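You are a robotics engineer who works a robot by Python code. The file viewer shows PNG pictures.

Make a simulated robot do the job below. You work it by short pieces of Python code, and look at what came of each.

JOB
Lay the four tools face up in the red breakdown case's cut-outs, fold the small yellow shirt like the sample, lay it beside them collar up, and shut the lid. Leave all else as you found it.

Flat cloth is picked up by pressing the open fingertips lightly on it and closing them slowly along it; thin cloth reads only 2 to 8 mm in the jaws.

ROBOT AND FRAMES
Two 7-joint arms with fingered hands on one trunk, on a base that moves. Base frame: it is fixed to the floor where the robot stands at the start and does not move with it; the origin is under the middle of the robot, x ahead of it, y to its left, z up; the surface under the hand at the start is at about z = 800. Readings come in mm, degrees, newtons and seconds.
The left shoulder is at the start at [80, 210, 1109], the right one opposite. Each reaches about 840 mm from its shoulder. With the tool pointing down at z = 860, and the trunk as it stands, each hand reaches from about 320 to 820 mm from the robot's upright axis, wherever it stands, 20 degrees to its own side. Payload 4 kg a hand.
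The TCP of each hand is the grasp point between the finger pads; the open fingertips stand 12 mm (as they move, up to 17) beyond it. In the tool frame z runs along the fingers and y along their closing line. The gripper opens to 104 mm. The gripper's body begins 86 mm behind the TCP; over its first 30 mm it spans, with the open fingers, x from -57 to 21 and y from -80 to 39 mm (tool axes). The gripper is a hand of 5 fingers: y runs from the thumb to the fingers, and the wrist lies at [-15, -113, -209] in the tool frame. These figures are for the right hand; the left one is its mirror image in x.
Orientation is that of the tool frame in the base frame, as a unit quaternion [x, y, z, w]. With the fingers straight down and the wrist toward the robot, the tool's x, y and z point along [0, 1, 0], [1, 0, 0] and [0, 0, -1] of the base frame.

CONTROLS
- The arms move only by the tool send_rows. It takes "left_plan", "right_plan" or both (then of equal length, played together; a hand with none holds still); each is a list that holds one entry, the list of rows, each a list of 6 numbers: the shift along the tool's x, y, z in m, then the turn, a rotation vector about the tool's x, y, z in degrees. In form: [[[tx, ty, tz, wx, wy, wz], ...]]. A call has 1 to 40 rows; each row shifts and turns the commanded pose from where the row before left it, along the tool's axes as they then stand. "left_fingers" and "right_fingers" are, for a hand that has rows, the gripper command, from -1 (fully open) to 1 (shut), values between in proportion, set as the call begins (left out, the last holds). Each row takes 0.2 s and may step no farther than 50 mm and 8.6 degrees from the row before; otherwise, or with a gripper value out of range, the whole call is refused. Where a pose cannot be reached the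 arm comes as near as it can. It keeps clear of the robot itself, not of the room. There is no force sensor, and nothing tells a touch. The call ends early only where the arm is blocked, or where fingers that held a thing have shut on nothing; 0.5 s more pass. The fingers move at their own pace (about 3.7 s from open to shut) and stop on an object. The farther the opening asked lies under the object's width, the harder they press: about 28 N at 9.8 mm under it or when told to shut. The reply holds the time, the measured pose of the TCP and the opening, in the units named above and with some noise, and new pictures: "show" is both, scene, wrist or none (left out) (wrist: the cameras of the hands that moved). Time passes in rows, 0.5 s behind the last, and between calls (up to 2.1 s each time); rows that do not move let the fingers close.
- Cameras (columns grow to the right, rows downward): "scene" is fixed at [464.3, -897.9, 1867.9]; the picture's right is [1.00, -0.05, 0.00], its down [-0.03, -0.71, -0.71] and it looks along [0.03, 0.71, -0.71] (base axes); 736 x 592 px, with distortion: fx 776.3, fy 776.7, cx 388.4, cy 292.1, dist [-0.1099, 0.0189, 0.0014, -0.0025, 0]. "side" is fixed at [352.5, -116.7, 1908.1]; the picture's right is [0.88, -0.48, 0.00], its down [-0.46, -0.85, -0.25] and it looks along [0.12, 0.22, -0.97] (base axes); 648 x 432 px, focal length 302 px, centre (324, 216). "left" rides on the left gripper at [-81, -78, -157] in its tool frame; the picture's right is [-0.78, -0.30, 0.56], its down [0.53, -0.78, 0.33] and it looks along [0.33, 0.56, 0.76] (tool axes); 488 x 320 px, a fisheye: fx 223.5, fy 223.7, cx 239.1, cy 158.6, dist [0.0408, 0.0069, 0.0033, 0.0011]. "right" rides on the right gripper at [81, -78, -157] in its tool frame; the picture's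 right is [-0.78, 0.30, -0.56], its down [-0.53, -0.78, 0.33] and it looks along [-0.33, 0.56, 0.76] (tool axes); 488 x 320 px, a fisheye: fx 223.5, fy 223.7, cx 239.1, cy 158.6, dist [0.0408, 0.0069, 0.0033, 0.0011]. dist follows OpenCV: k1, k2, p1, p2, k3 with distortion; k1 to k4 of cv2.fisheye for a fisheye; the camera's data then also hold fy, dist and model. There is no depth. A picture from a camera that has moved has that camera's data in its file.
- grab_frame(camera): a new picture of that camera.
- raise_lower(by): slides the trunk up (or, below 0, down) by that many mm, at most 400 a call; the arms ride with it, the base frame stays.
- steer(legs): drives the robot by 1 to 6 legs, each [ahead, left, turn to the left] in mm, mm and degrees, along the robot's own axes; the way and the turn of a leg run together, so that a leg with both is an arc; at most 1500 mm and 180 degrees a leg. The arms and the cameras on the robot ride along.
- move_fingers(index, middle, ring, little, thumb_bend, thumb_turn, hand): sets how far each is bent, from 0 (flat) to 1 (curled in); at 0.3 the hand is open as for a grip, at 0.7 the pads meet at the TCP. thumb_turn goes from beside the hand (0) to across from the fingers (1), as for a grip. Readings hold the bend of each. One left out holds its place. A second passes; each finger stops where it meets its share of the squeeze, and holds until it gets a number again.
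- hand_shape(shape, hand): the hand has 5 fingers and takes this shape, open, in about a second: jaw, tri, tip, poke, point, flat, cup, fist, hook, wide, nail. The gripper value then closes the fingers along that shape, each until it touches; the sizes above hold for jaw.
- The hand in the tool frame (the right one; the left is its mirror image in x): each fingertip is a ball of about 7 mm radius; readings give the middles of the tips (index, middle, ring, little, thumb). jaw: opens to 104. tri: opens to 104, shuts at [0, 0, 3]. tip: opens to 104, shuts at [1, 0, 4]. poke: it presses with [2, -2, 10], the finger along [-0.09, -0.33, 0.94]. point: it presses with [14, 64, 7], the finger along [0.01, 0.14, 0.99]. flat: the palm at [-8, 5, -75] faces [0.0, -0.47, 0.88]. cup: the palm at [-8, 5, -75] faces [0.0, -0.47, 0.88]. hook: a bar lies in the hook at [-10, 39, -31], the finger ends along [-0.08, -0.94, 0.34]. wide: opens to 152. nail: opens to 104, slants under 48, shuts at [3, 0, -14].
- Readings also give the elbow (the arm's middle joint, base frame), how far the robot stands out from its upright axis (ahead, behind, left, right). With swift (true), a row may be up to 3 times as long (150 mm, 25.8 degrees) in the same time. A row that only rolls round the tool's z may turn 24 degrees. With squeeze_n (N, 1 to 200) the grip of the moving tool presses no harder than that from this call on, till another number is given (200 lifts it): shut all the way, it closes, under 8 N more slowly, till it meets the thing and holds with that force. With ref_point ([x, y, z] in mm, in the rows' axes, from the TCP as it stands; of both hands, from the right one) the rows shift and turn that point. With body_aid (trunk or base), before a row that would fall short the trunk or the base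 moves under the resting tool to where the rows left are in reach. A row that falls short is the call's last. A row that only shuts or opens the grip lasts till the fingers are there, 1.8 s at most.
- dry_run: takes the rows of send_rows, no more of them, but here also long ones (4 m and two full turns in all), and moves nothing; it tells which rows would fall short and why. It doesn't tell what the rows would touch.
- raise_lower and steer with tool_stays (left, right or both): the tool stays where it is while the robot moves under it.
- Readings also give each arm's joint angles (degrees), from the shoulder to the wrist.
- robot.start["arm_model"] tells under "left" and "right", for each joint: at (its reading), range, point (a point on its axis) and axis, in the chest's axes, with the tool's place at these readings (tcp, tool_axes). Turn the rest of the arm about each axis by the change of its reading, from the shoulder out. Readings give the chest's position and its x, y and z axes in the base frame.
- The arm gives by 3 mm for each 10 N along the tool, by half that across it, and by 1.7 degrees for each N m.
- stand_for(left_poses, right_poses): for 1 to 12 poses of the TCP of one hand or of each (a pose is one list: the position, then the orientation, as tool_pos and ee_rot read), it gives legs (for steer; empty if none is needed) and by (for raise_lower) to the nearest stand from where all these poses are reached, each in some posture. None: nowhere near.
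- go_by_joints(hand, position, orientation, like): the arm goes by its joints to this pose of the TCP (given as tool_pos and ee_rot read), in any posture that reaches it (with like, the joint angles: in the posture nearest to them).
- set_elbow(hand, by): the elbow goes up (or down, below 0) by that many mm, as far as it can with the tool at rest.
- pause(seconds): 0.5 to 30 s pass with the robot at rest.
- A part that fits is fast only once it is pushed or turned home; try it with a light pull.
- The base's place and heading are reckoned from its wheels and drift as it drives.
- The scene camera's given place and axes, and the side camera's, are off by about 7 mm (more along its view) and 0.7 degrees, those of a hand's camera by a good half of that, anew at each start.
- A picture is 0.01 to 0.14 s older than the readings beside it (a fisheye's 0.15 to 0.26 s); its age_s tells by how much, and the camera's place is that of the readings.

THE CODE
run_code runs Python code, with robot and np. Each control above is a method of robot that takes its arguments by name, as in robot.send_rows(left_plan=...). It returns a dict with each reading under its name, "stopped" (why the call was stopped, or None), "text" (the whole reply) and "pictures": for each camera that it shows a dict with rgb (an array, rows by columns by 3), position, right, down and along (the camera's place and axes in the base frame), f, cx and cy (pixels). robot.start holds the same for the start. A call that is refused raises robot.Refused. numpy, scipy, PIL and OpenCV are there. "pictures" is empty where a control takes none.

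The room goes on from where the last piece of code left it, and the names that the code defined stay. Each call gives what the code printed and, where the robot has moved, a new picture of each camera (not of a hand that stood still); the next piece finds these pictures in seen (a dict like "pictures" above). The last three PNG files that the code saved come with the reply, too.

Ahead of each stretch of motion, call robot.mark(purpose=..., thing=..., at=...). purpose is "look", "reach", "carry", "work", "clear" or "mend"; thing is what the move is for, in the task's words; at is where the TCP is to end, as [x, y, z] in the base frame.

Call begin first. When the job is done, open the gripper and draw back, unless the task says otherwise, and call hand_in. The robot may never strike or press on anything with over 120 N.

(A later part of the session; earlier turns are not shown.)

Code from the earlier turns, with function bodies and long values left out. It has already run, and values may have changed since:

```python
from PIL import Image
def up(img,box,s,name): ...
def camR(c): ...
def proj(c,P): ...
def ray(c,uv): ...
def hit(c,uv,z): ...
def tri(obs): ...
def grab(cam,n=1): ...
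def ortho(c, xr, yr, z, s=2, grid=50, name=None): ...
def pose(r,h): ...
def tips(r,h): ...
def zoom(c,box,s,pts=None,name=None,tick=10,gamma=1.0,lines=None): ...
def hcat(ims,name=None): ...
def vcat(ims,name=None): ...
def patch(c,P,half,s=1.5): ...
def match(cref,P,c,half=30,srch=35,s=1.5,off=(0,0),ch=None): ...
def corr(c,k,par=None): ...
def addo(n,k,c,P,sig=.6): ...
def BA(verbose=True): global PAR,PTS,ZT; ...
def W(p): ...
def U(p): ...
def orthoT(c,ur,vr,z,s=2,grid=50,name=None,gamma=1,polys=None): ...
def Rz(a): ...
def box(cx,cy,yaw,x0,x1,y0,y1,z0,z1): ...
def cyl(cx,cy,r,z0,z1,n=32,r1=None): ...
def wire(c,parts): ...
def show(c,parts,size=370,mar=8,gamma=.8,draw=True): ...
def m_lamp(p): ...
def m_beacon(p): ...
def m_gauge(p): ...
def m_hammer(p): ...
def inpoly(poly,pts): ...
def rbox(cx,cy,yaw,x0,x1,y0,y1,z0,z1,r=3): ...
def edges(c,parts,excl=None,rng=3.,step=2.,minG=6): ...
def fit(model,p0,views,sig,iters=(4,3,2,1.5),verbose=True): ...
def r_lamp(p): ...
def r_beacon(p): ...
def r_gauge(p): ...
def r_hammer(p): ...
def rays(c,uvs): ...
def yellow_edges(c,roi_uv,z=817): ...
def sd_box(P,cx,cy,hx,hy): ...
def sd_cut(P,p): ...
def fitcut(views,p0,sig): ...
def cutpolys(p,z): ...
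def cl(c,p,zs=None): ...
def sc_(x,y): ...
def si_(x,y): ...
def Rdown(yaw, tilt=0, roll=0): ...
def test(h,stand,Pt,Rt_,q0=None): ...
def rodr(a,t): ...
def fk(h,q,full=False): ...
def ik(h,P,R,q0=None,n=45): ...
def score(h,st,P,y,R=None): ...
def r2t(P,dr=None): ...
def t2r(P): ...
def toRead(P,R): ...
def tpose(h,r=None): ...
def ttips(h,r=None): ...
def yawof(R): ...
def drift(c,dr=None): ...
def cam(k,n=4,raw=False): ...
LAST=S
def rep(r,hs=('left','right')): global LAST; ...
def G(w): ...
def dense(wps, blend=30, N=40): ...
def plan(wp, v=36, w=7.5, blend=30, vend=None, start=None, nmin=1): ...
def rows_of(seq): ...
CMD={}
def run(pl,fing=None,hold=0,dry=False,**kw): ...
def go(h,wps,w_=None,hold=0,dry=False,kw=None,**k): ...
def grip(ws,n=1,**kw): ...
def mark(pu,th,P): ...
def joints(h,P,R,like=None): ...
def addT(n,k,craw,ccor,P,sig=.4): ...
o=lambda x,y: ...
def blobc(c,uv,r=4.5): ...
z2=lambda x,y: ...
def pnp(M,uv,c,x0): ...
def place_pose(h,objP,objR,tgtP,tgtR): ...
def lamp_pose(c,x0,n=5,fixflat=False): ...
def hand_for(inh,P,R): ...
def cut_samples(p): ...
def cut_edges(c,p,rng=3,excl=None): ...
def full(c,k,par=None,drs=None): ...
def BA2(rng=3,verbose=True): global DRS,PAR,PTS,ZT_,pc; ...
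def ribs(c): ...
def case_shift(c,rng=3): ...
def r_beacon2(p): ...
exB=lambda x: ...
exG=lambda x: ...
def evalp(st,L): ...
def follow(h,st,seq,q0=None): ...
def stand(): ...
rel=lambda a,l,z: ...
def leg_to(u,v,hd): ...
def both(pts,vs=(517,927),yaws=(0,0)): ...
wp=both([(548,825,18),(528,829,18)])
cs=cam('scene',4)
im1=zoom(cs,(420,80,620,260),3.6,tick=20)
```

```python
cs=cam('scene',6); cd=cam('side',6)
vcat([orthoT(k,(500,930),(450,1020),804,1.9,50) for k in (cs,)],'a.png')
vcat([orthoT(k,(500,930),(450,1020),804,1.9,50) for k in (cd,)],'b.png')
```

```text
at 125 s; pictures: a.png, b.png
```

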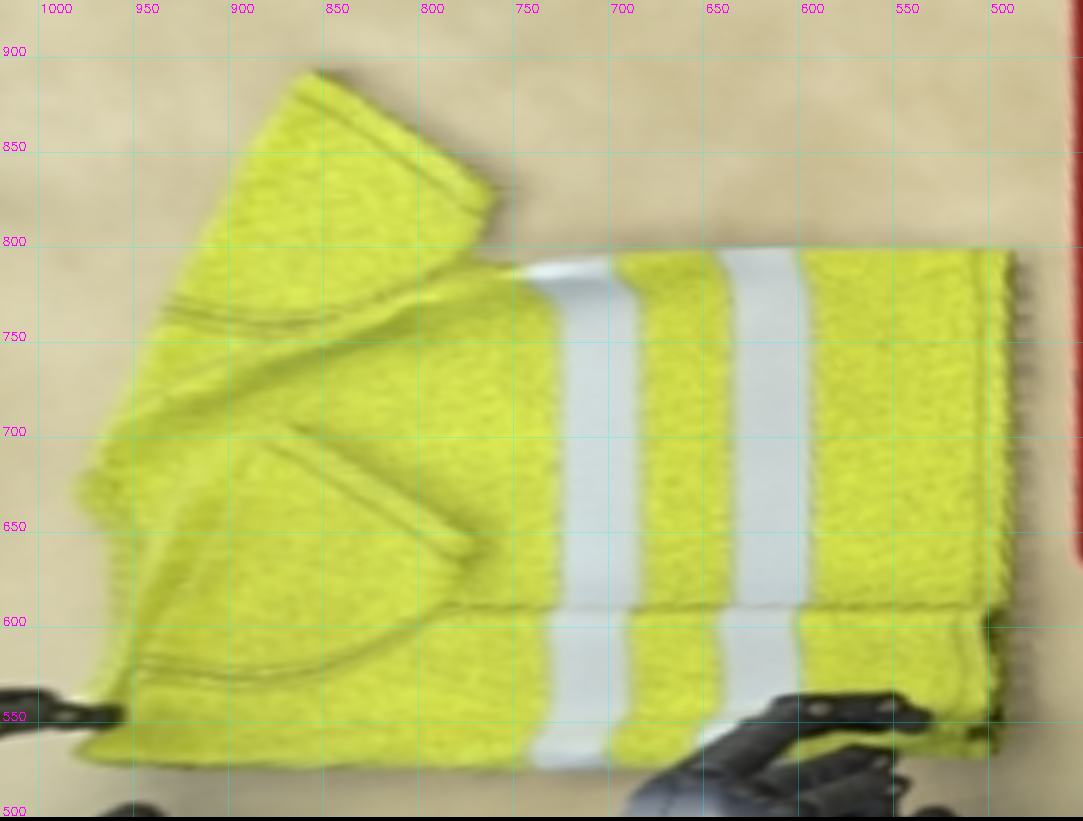

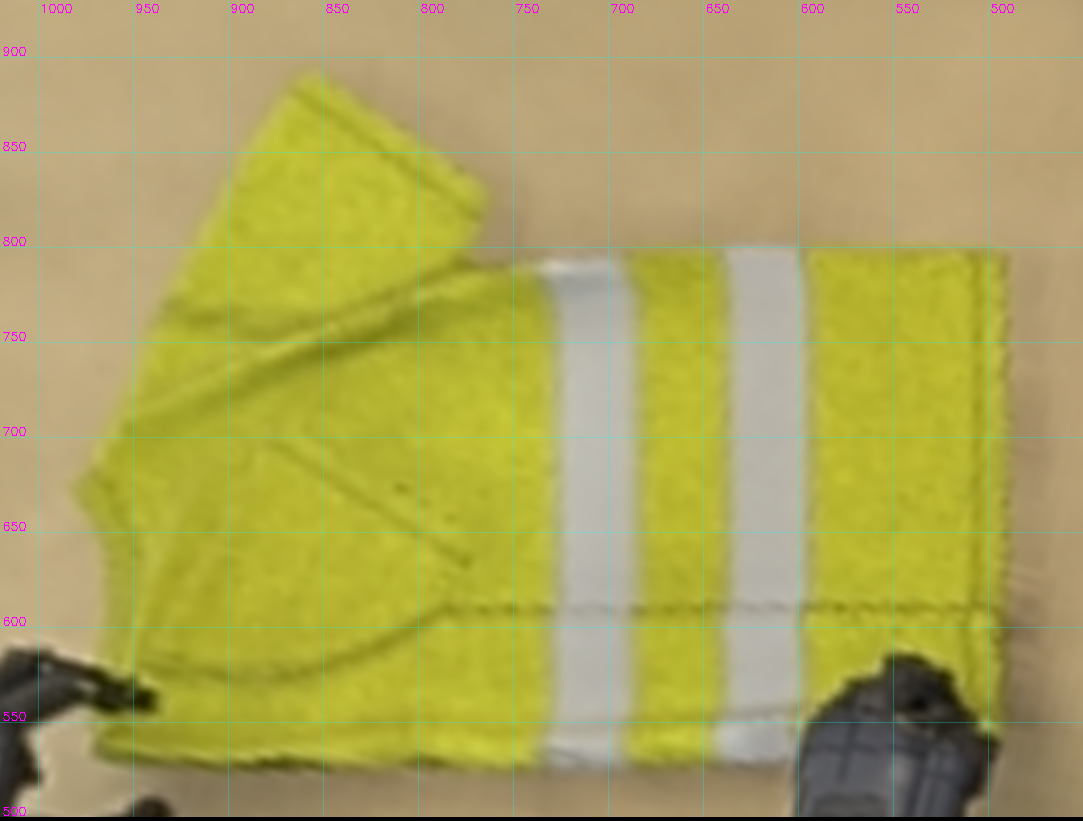

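```python
A={'right':np.array([775.5,516,0.]),'left':np.array([856,838,0.])}; R1=Rdown(0,1)
wp={h:[(tpose(h)[0]+[8,0,45],Rdown(0,14)),(A[h]+[-25,0,875],Rdown(0,3)),(A[h]+[0,0,835],R1),(A[h]+[0,0,818],R1)] for h in A}
pl_=plan(wp,v=32,blend=25,vend=.15); r=run(pl_,dry=True)
mark('reach','small yellow shirt',A['right']+[0,0,810.5])
r=run(pl_,{'left':G(34),'right':G(30)})
cL=cam('left',3); cR=cam('right',3)
pt=lambda h,c:proj(c,W(ttips(h)[[0,1,4]]*[1,1,0]+[0,0,801]))
hcat([zoom(cL,(150,100,350,280),3.6,pt('left',cL),tick=20),zoom(cR,(130,100,330,280),3.6,pt('right',cR),tick=20)],'a.png')
for h in A: print(ttips(h)[[0,1,4]].round(1).tolist())
```

```text
17 rows: every row is in reach
left fingertips at the last pose, as now bent (base frame): [[1057.0, 582.0, 816.0], [1061.0, 599.0, 816.0], [1031.0, 623.0, 874.0], [1033.0, 635.0, 881.0], [1006.0, 604.0, 815.0]]
right fingertips at the last pose, as now bent (base frame): [[905.0, 308.0, 815.0], [901.0, 291.0, 815.0], [863.0, 284.0, 873.0], [859.0, 273.0, 880.0], [850.0, 312.0, 815.0]]
t 129.4 stopped None base [381.2, 644.3, -13.6] chest z 1219.1
  right [776.4 518.1 818. ] yaw 0.4 z [0.02, -0.0, -1.0] w 28.5 q [17, 19, -19, 87, 4, -67, 3] el [372. 484. 929.]
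  left [856.2 836.8 819.4] yaw -0.0 z [0.02, -0.0, -1.0] w 35.2 q [8, 38, -34, 64, 5, -61, 25] el [464. 969. 973.]
[[798.7, 527.5, 814.4], [798.5, 509.2, 814.7], [753.2, 518.0, 813.9]]
[[879.4, 829.4, 815.9], [880.7, 845.3, 815.5], [831.1, 837.1, 815.7]]
at 129 s; pictures: scene, right, left, side, a.png
```

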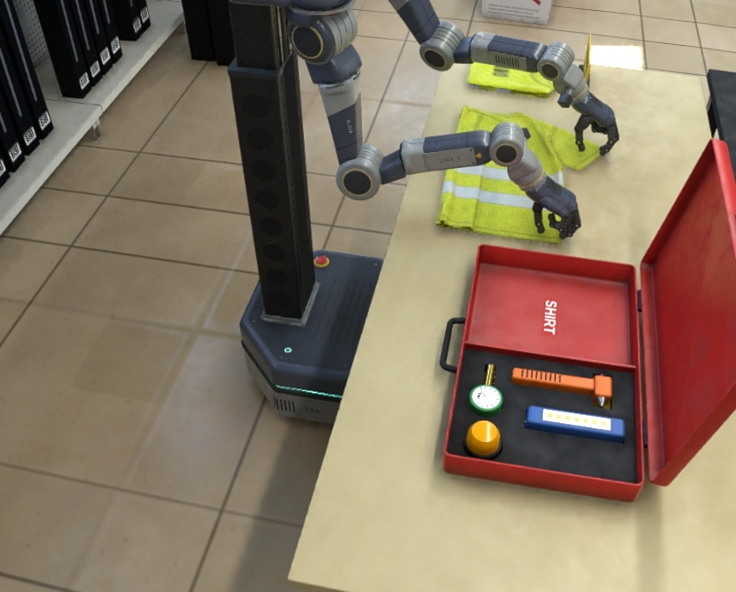

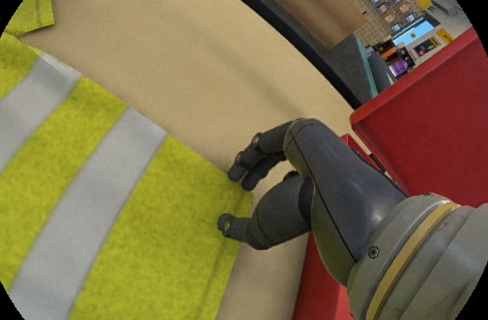

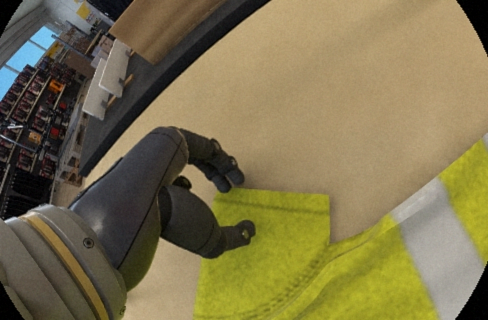

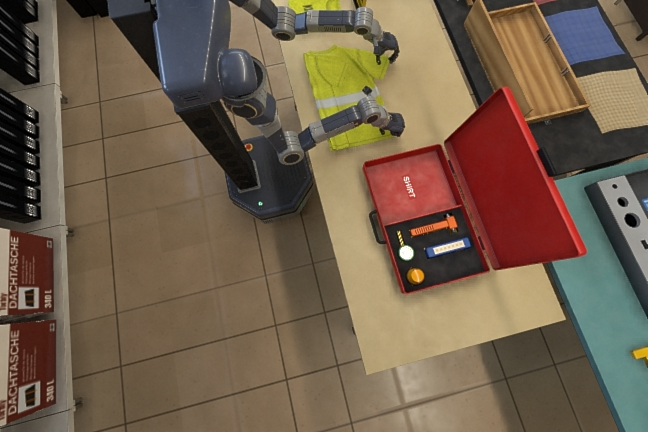

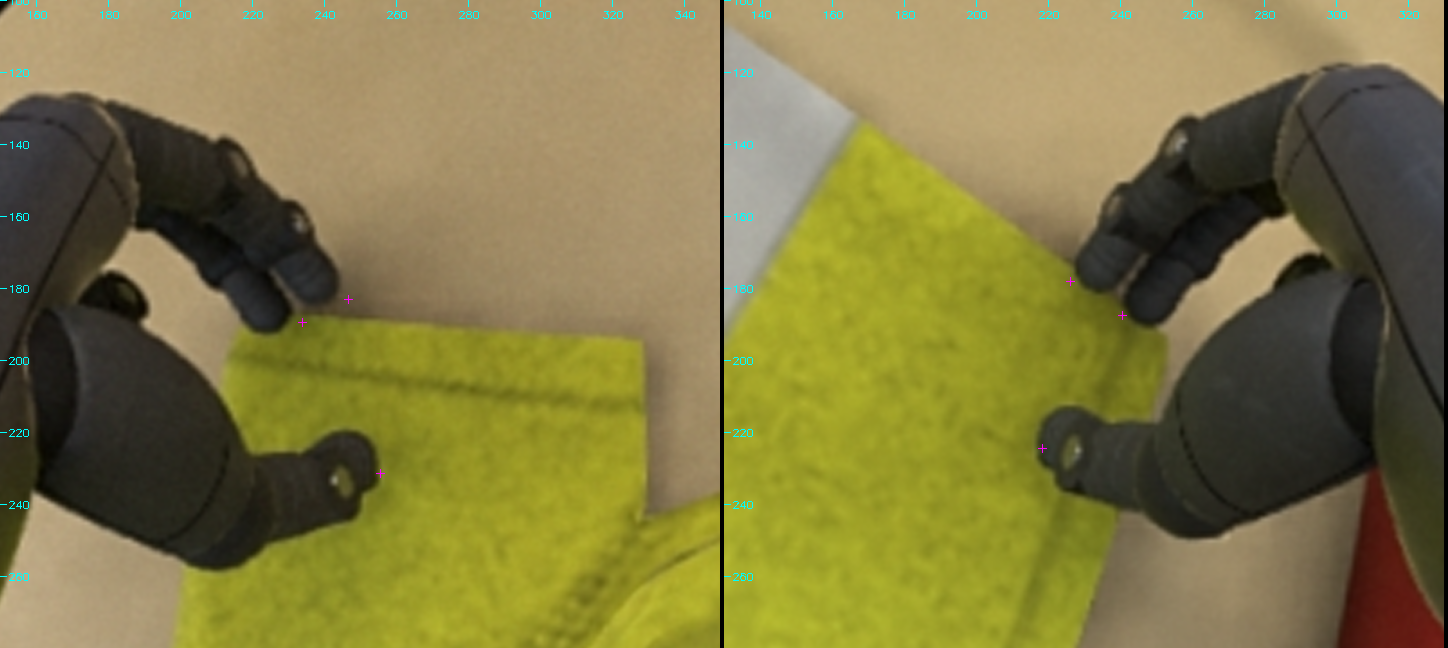

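```python
A={'right':np.array([775,517,810.3]),'left':np.array([850,838,808.]) }
mark('reach','small yellow shirt',A['right'])
r=run(plan({h:[(A[h],R1)] for h in A},v=5))
for h in A: print(ttips(h)[[0,1,4]].round(1).tolist())
mark('work','small yellow shirt',A['right']+[-9,0,0])
pl_={h:[(A[h]+[-9*min(1,i/4),0,0],R1) for i in range(8)] for h in A}
r=run(pl_,{'left':1,'right':1},squeeze_n=25)
for h in A: print(r[h+'_fingertips'],r[h+'_bend'])
hcat([zoom(cam('left',3),(150,100,350,280),3.6,tick=20),zoom(cam('right',3),(130,100,330,280),3.6,tick=20)],'a.png')
```

```text
t 130.9 stopped None base [381.2, 644.3, -13.6] chest z 1219.2
  right [774.7 517.2 813.4] yaw -0.2 z [0.02, 0.0, -1.0] w 31.5 q [17, 19, -19, 86, 4, -66, 3] el [370. 485. 929.]
  left [850.7 838.  811.4] yaw 0.0 z [0.02, 0.0, -1.0] w 33.0 q [8, 37, -34, 64, 4, -60, 25] el [459. 969. 970.]
[[797.1, 526.3, 809.8], [796.8, 508.0, 809.9], [753.0, 517.2, 810.1]]
[[873.8, 830.6, 807.9], [875.1, 846.5, 807.5], [825.9, 837.8, 807.6]]
t 132.8 stopped None base [381.2, 644.3, -13.6] chest z 1219.1
  right [766.1 517.5 814. ] yaw -0.1 z [0.02, 0.01, -1.0] w 0.0 q [17, 17, -19, 88, 4, -66, 3] el [362. 487. 927.]
  left [842.5 837.7 812. ] yaw 0.0 z [0.02, 0.01, -1.0] w 0.0 q [8, 36, -34, 66, 4, -61, 25] el [451. 969. 966.]
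[[8.4, -0.7, 2.7], [-8.7, 0.7, 3.6], [-24.7, -6.9, -58.7], [-35.7, -7.8, -64.1], [-0.6, -10.6, 3.9]] [0.71, 0.71, 0.97, 0.98, 0.7, 1.0]
[[-10.5, 2.1, 3.9], [7.3, 4.0, 4.7], [24.9, -6.8, -55.7], [37.1, -8.2, -61.9], [1.0, -11.2, 3.8]] [0.7, 0.7, 0.95, 0.96, 0.7, 1.0]
at 133 s; pictures: scene, right, left, side, a.png
```

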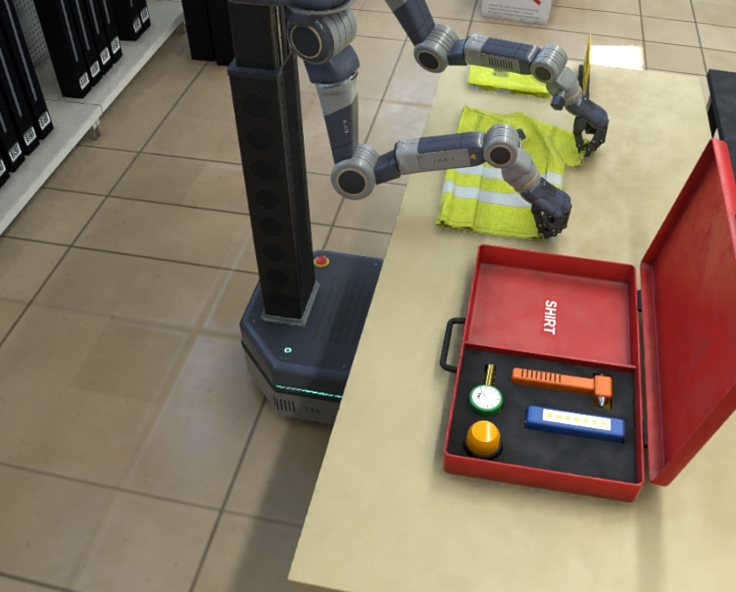

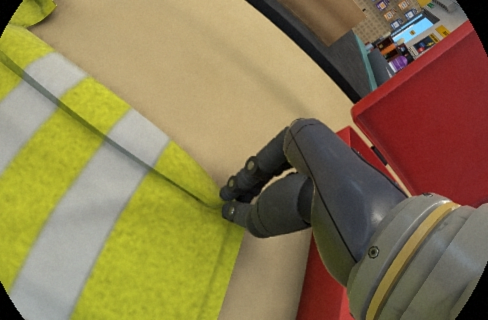

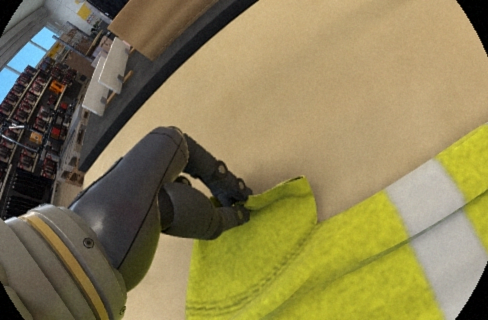

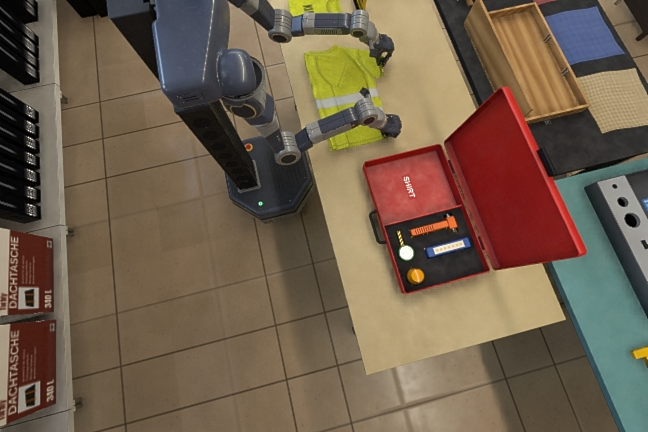

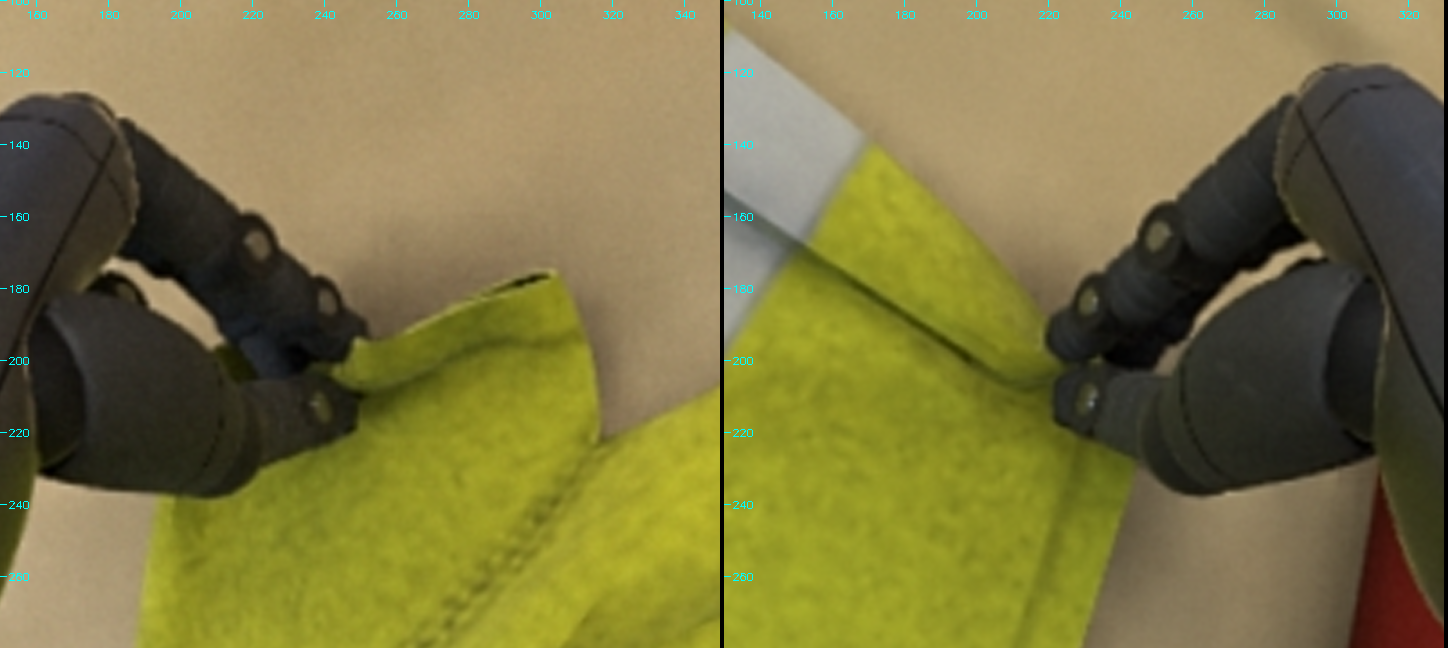

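```python
def arc2(th):
    c,s=np.cos(np.radians(th)),np.sin(np.radians(th)); R=Rdown(0,1+24*th/180)
    return {'right':(np.array([723.5+42.5*c,517,812+42*s+10*th/180]),R),'left':(np.array([720.5+121*c,838,810+108*s+16*th/180]),R)}
wp={h:[arc2(t)[h] for t in (15,30,45,60,75,90)] for h in A}
mark('work','small yellow shirt',wp['right'][-1][0])
r=run(plan(wp,v=20,blend=12,start=CMD,vend=.5))
for h in A: print(r[h+'_fingertips'])
zoom(cam('scene',3),(420,40,660,260),5,tick=20,name='a.png')
```

```text
t 135.7 stopped None base [381.2, 644.3, -13.6] chest z 1218.5
  right [723.4 516.6 859.6] yaw -0.2 z [0.22, 0.0, -0.98] w 0.0 q [20, 2, -17, 108, 2, -60, -2] el [289. 510. 918.]
  left [720.9 838.1 925.7] yaw 0.0 z [0.23, 0.0, -0.97] w 0.0 q [16, 14, -38, 112, -10, -77, 22] el [347. 963. 924.]
[[8.4, -0.7, 2.7], [-8.7, 0.7, 3.6], [-25.2, -3.7, -66.6], [-36.8, -4.7, -70.5], [-0.6, -10.6, 3.9]]
[[-9.3, 2.3, 3.7], [7.9, 5.2, 4.2], [25.3, -4.3, -64.7], [37.6, -6.2, -69.9], [1.3, -7.5, 4.0]]
at 136 s; pictures: scene, right, left, side, a.png
```

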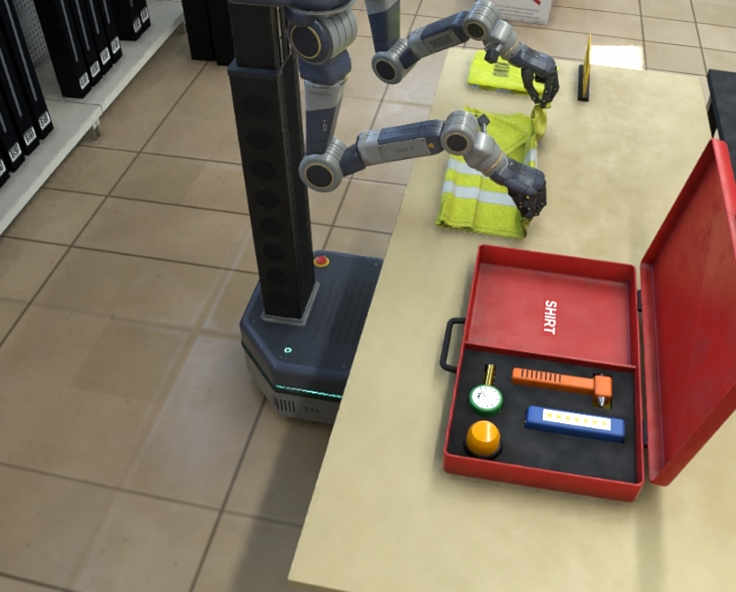

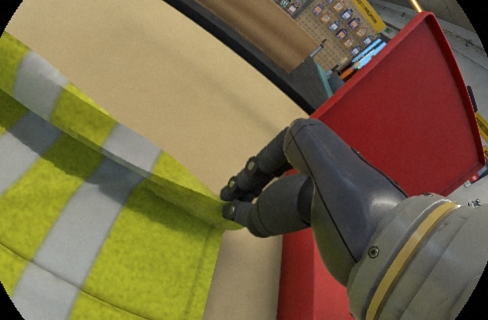

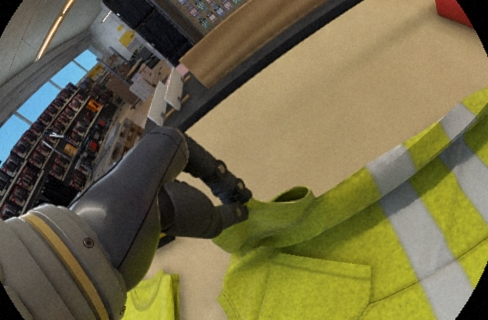

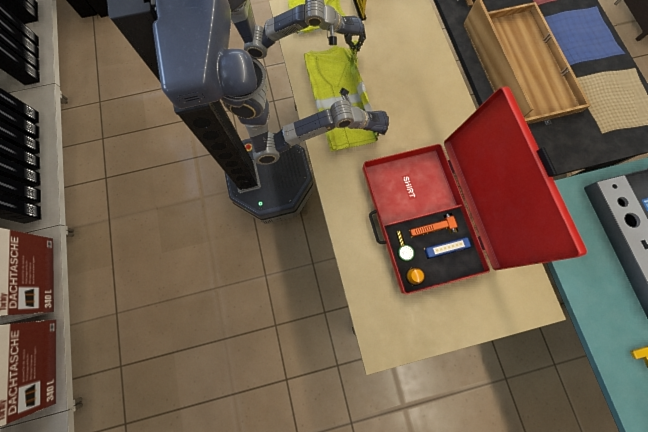

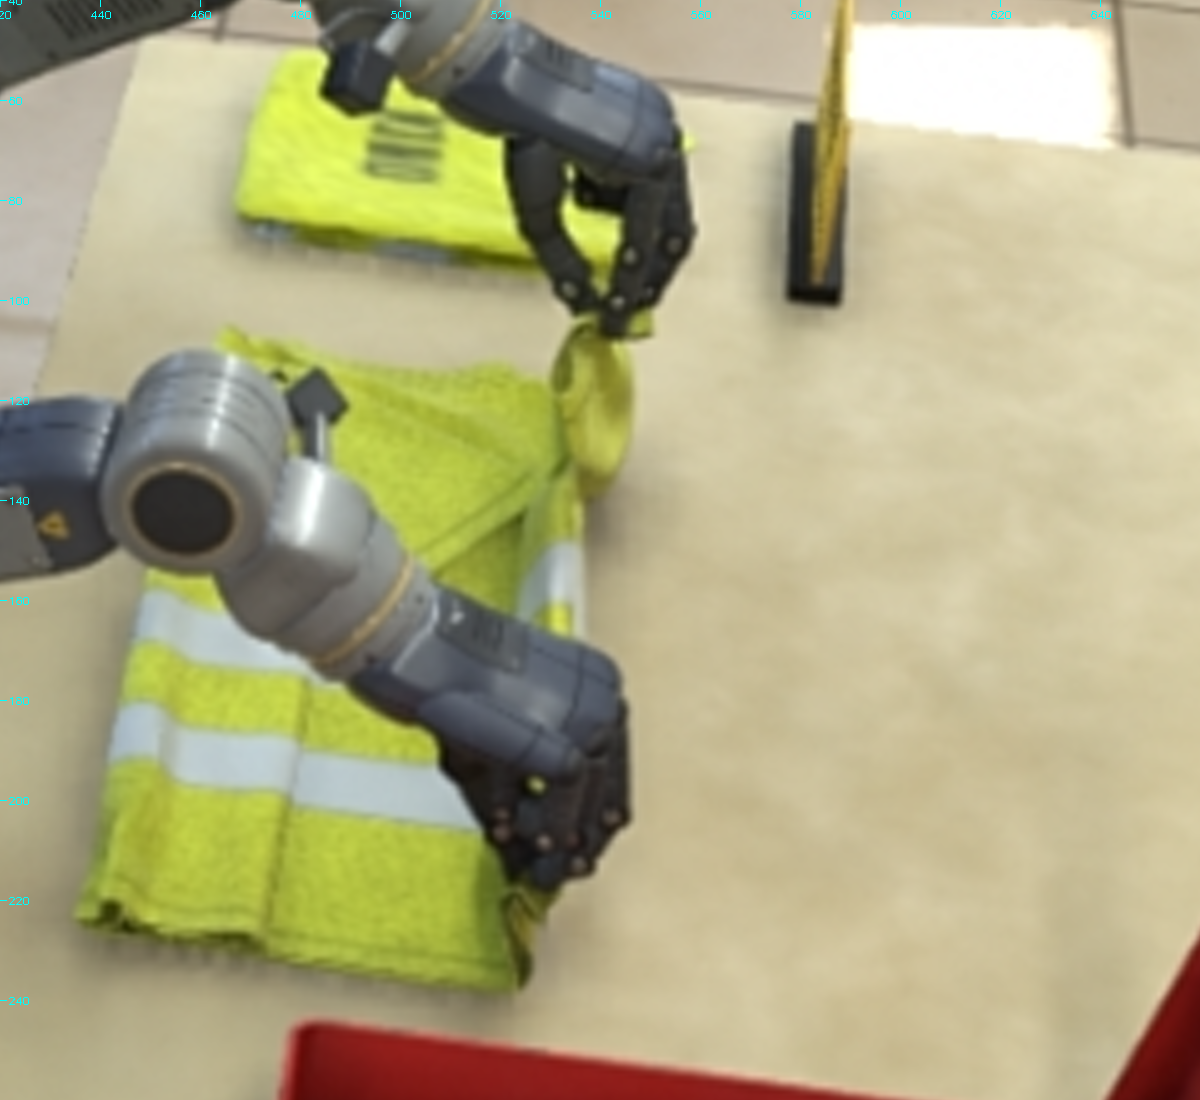

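```python
wp={h:[arc2(t)[h] for t in (105,120,135,150,165,178)] for h in A}
pl_=plan(wp,v=20,blend=12,start=CMD,vend=.3); r=run(pl_,dry=True)
mark('work','small yellow shirt',wp['right'][-1][0])
r=run(pl_)
cs=cam('scene',4); cd=cam('side',4)
zoom(cs,(420,60,600,260),5,tick=20,name='a.png')
hcat([orthoT(k,(500,800),(450,1020),810,1.3,50) for k in (cs,cd)],'b.png')
```

```text
11 rows: every row is in reach
left fingertips at the last pose, as now bent (base frame): [[786.0, 650.0, 826.0], [792.0, 666.0, 827.0], [759.0, 692.0, 886.0], [759.0, 704.0, 890.0], [779.0, 662.0, 822.0]]
right fingertips at the last pose, as now bent (base frame): [[788.0, 335.0, 821.0], [784.0, 319.0, 820.0], [748.0, 311.0, 882.0], [743.0, 300.0, 885.0], [776.0, 330.0, 815.0]]
t 139.0 stopped None base [381.2, 644.3, -13.6] chest z 1218.7
  right [679.8 516.8 824.3] yaw -0.2 z [0.42, 0.0, -0.91] w 0.0 q [22, -18, -14, 109, 11, -31, -17] el [193. 550. 939.]
  left [599.2 838.5 829.2] yaw 0.1 z [0.42, 0.0, -0.91] w 0.0 q [17, -36, -28, 116, -33, -23, 19] el [110. 885. 987.]
at 139 s; pictures: scene, right, left, side, a.png, b.png
```

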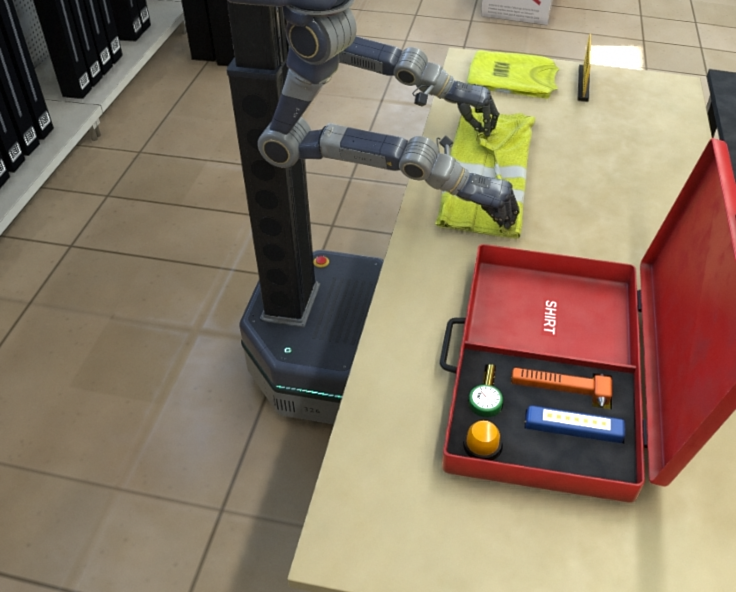

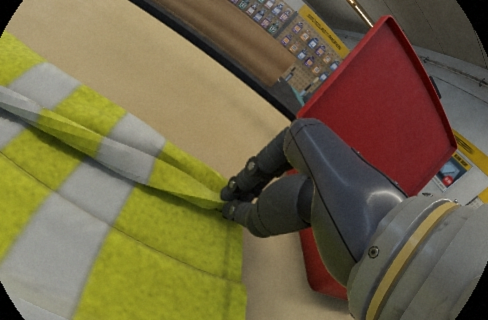

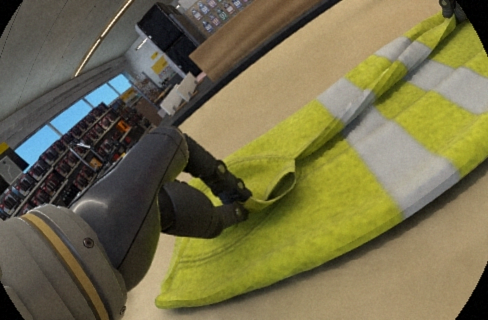

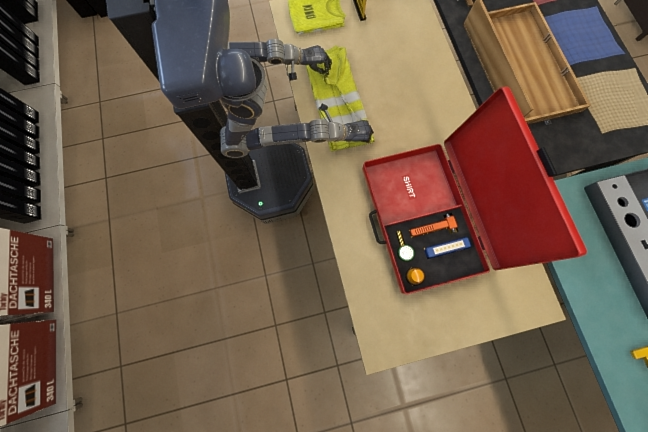

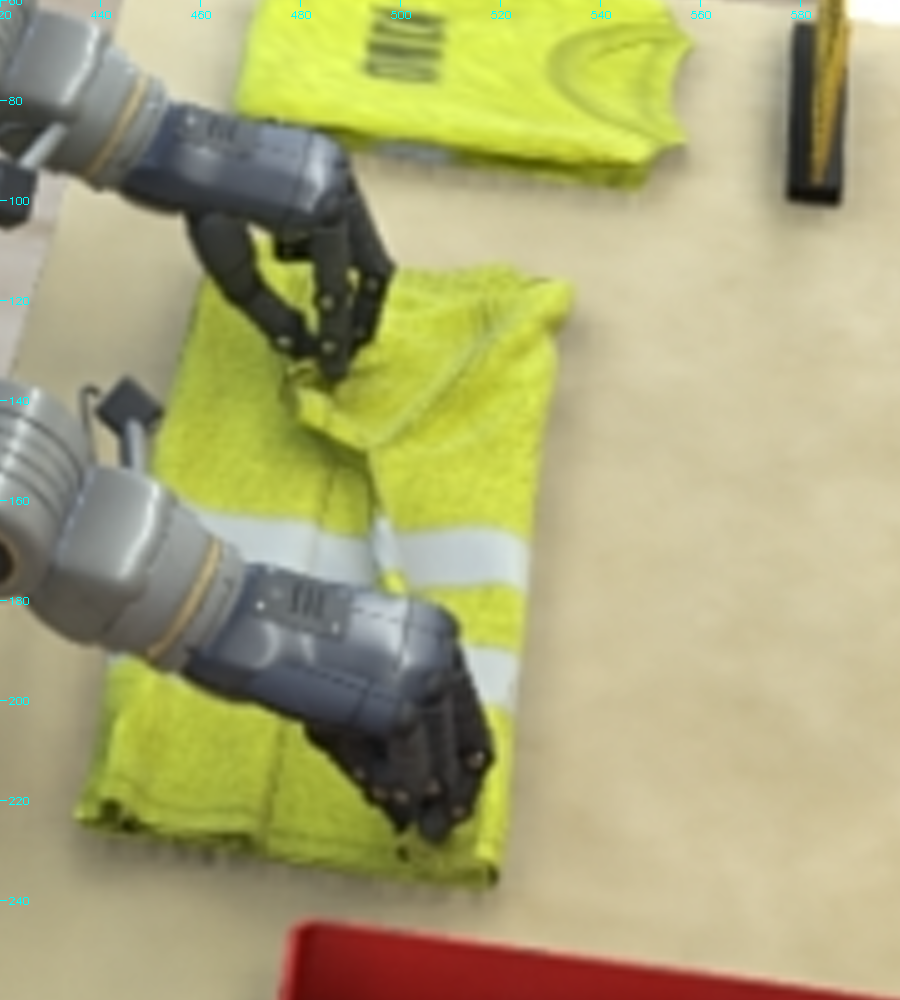

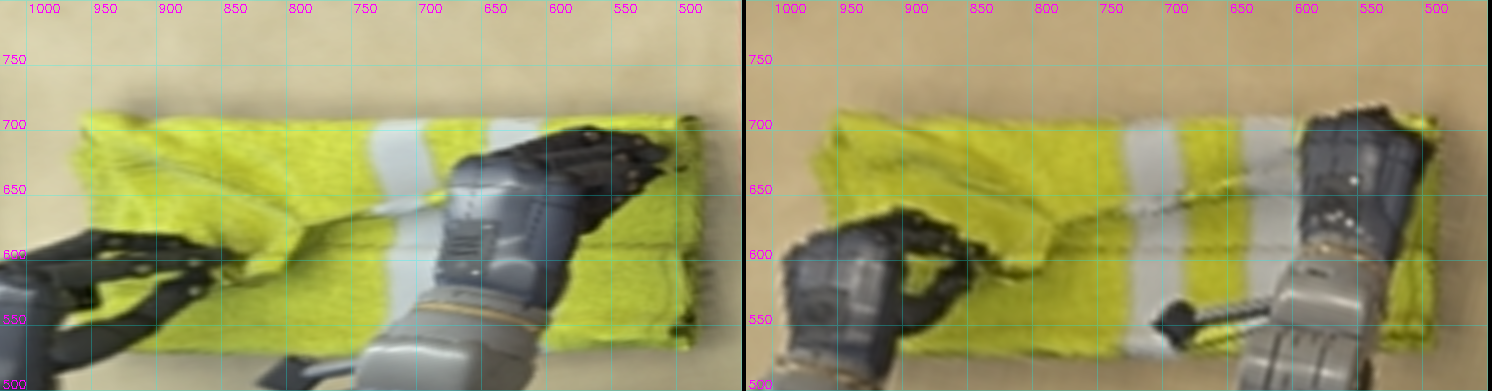

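```python
wp={'right':[(np.array([672,517,824.]),Rdown(0,21)),(np.array([650,517,823.]),Rdown(0,10)),(np.array([622,517,823.]),Rdown(0,5)),(np.array([612,517,865.]),Rdown(0,4))],
    'left':[(np.array([592,838,830.]),Rdown(0,21)),(np.array([570,840,828.]),Rdown(0,10)),(np.array([545,842,828.]),Rdown(0,5)),(np.array([540,842,870.]),Rdown(0,4))]}
pl_=plan(wp,v=11,w=3,blend=10,start=CMD,vend=.6); r=run(pl_,dry=True)
for h in pl_: pl_[h]=[pl_[h][0]]*2+pl_[h]
mark('clear','small yellow shirt',wp['right'][-1][0])
r=run(pl_,{'left':G(30),'right':G(30)})
cs=cam('scene',4); cd=cam('side',4)
zoom(cs,(420,60,600,260),5,tick=20,name='a.png')
hcat([orthoT(k,(500,800),(450,1020),810,1.3,50) for k in (cs,cd)],'b.png')
```

```text
13 rows: every row is in reach
left fingertips at the last pose, as now bent (base frame): [[728.0, 669.0, 865.0], [735.0, 685.0, 865.0], [724.0, 704.0, 934.0], [726.0, 716.0, 939.0], [720.0, 681.0, 864.0]]
right fingertips at the last pose, as now bent (base frame): [[719.0, 353.0, 862.0], [715.0, 336.0, 861.0], [703.0, 323.0, 931.0], [699.0, 311.0, 934.0], [707.0, 348.0, 860.0]]
t 143.6 stopped None base [381.2, 644.3, -13.6] chest z 1218.7
  right [611.4 516.8 865.4] yaw -0.2 z [0.07, -0.0, -1.0] w 31.5 q [23, -12, -17, 125, 1, -73, -7] el [218. 540. 930.]
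  left [539.9 842.  869.6] yaw 0.3 z [0.07, 0.0, -1.0] w 29.8 q [15, -30, -34, 133, -25, -66, 11] el [132. 902. 968.]
at 144 s; pictures: scene, right, left, side, a.png, b.png
```

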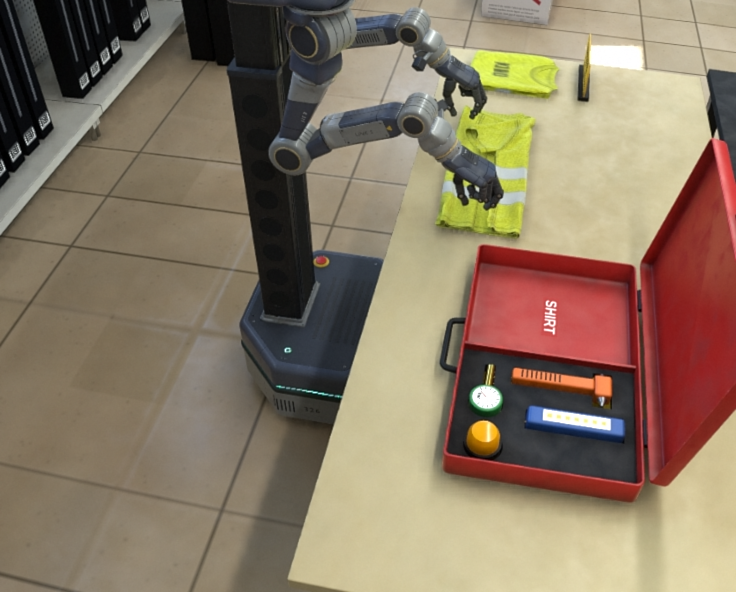

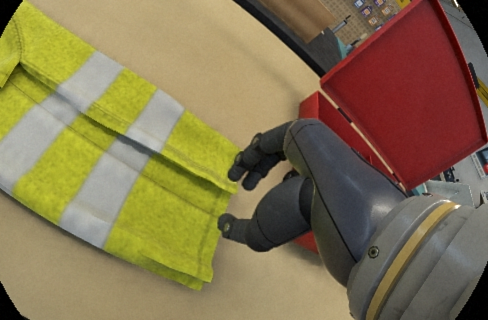

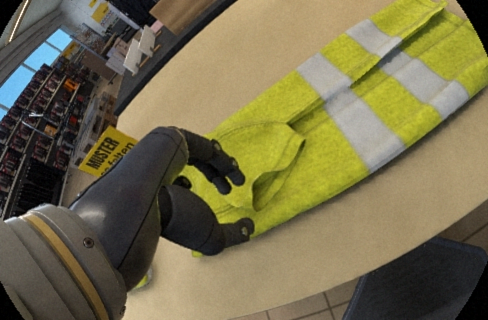

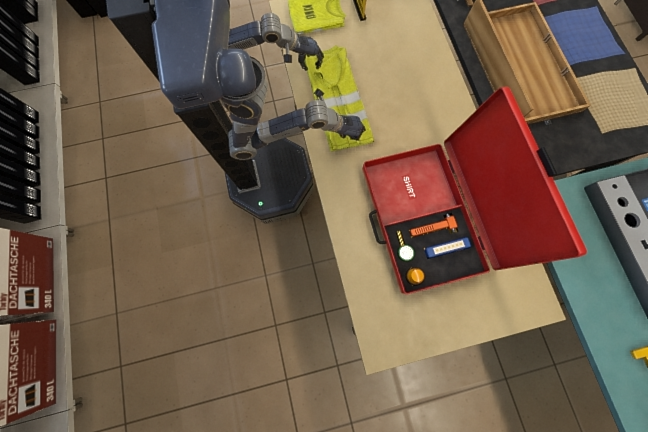

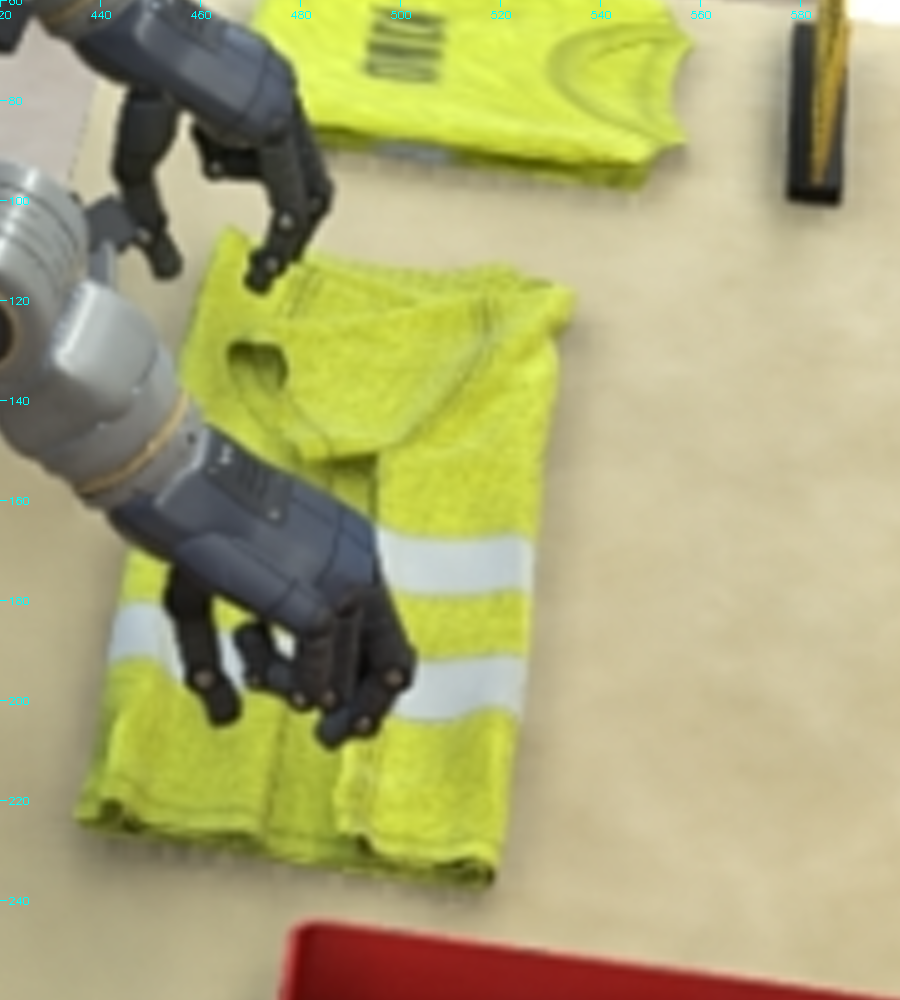

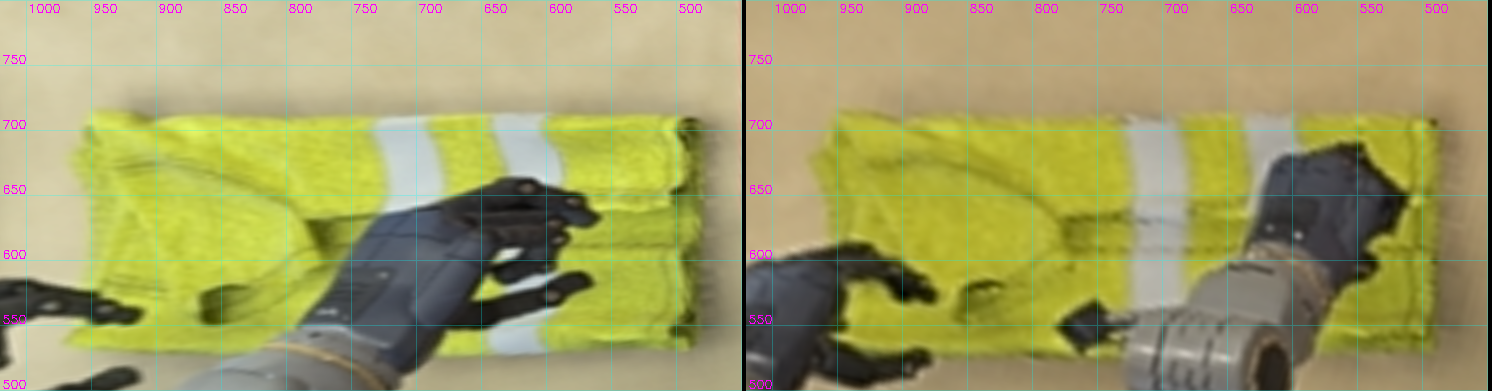

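```python
st=stand(); print(st)
for yr in (90,75,60):
    seq=[((611,517,865),Rdown(0)),((580,750,880),Rdown(yr/2)),((552,945,812),Rdown(yr)),((552,740,940),Rdown(yr,12)),((552,540,828),Rdown(yr,22)),((552,480,828),Rdown(yr,5))]
    print('R',yr,follow('right',st,seq,np.array(LAST['right_joint angles'])))
for yl in (-90,-75,-60):
    seq=[((540,842,870),Rdown(0)),((620,900,880),Rdown(yl/2)),((686,945,812),Rdown(yl)),((686,740,940),Rdown(yl,-8)),((686,540,828),Rdown(yl,-15)),((686,480,828),Rdown(yl,-5))]
    print('L',yl,follow('left',st,seq,np.array(LAST['left_joint angles'])))
for y in (0,-20,-35,-55): print('pick R',y,evalp(st,[('right',(555,510,815),Rdown(y)),('right',(555,600,1080),Rdown(y))]))
for y in (-90,-105,-125): print('pick L',y,evalp(st,[('left',(683,510,815),Rdown(y)),('left',(683,600,1080),Rdown(y))]))
cs=cam('scene',8); cd=cam('side',8)
hcat([orthoT(k,(505,735),(870,1010),806,3.4,20) for k in (cs,cd,cam('left',4))],'a.png')
```

```text
[np.float64(212.73521898405056), np.float64(725.1621562835877), np.float64(0.4848513130990497), 109.29999999999995]
R 90 ([23, 31, 53, 32, 15, 18], array([  88.2,   58.4, -104.9,   95.6,   99.1,  -72.9,  -85.2]))
R 75 ([23, 31, 54, 26, 4, 2], array([  75.8,    8. ,  -44.8,  101.5,   50.2, -112.1,  -88.5]))
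R 60 ([23, 30, 52, 20, 15, 7], array([  32.1,   -0.4,    5.4,  107.6,   44. , -107.4,  -83.2]))
L -90 ([15, 19, 24, 35, 21, 12], array([-28.7,  65.7, -63. ,  27.6,  78.4, -55.7, -45.9]))
L -75 ([15, 22, 24, 33, 27, 22], array([-25.7,  62.4, -63.4,  37.6,  64.1, -52.3, -20.8]))
L -60 ([15, 25, 26, 30, 31, 28], array([-25.5,  59.5, -61.6,  43.6,  48. , -53.2,   3.1]))
pick R 0 [8, 9]
pick R -20 [10, 11]
pick R -35 [15, 7]
pick R -55 [6, 4]
pick L -90 [25, 37]
pick L -105 [11, 32]
pick L -125 [-18, 22]
at 144 s; pictures: a.png
```

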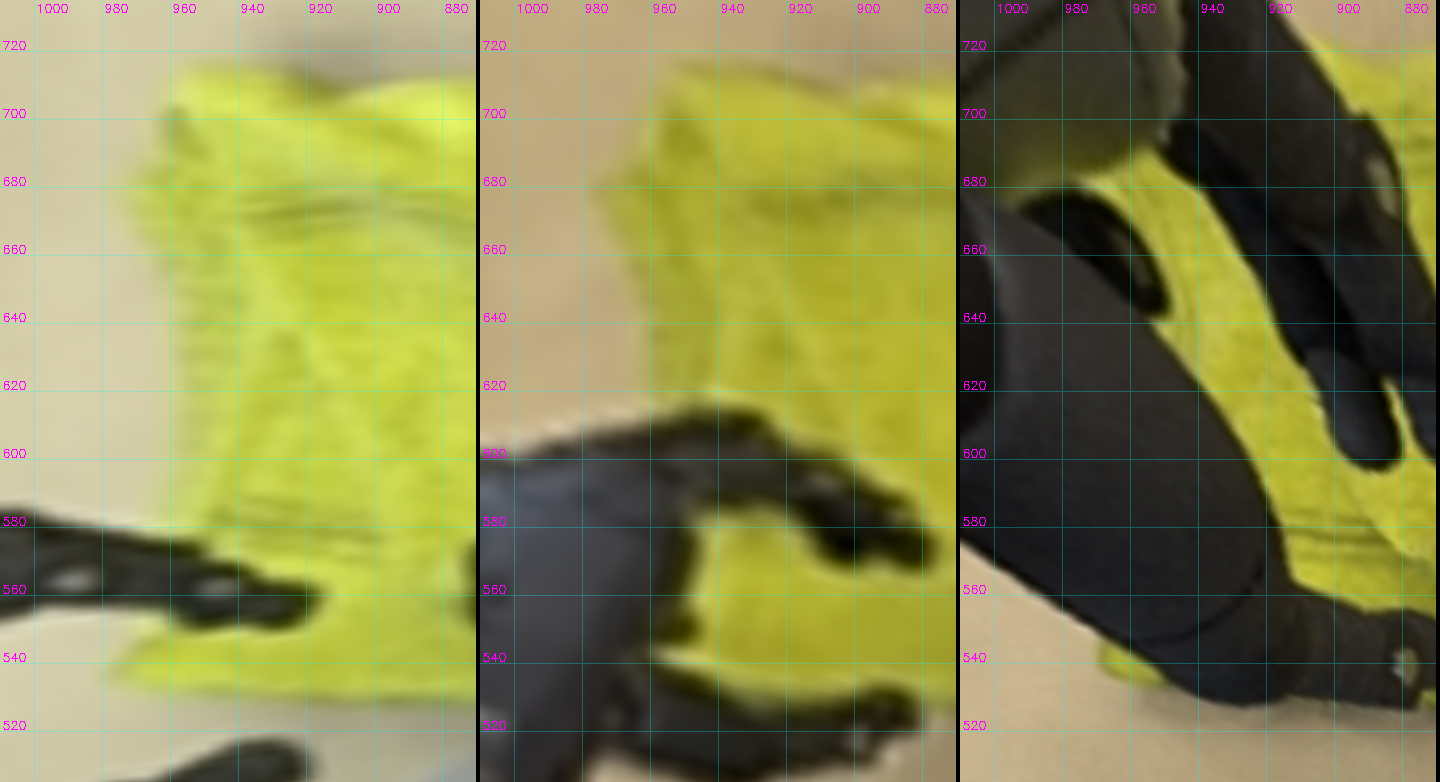

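```python
def dry_seq(wp):
    a={h+'_plan':[rows_of([tpose(h)]+[(np.array(P,float),R) for P,R in s])] for h,s in wp.items()}
    t=robot.dry_run(**a)['text']; print('\n'.join(l for l in t.split('\n') if 'fingertips' not in l)[:900])
def half(th,yr=90,yl=-85):
    c,s=np.cos(np.radians(th)),np.sin(np.radians(th)); f=th/180
    v=742+203*c; z=813+125*s+17*f
    return {'right':(np.array([553,v,z]),Rdown(yr,22*f)),'left':(np.array([686,v,z]),Rdown(yl,-14*f))}
for yr in (90,80,70):
    wp={'right':[((590,680,885),Rdown(yr*.4)),((556,880,875),Rdown(yr*.9)),((553,945,850),Rdown(yr))]+[half(t,yr)['right'] for t in range(0,181,20)]+[((553,485,828),Rdown(yr,5)),((553,480,880),Rdown(yr,0))],
        'left':[((630,920,885),Rdown(-45)),((686,948,875),Rdown(-85)),((686,945,850),Rdown(-85))]+[half(t,yr)['left'] for t in range(0,181,20)]+[((686,485,828),Rdown(-85,-3)),((686,480,880),Rdown(-85,0))]}
    print(yr); dry_seq(wp)
```

```text
90
every row is in reach
80
every row is in reach
70
every row is in reach
at 144 s; pictures: scene, side
```

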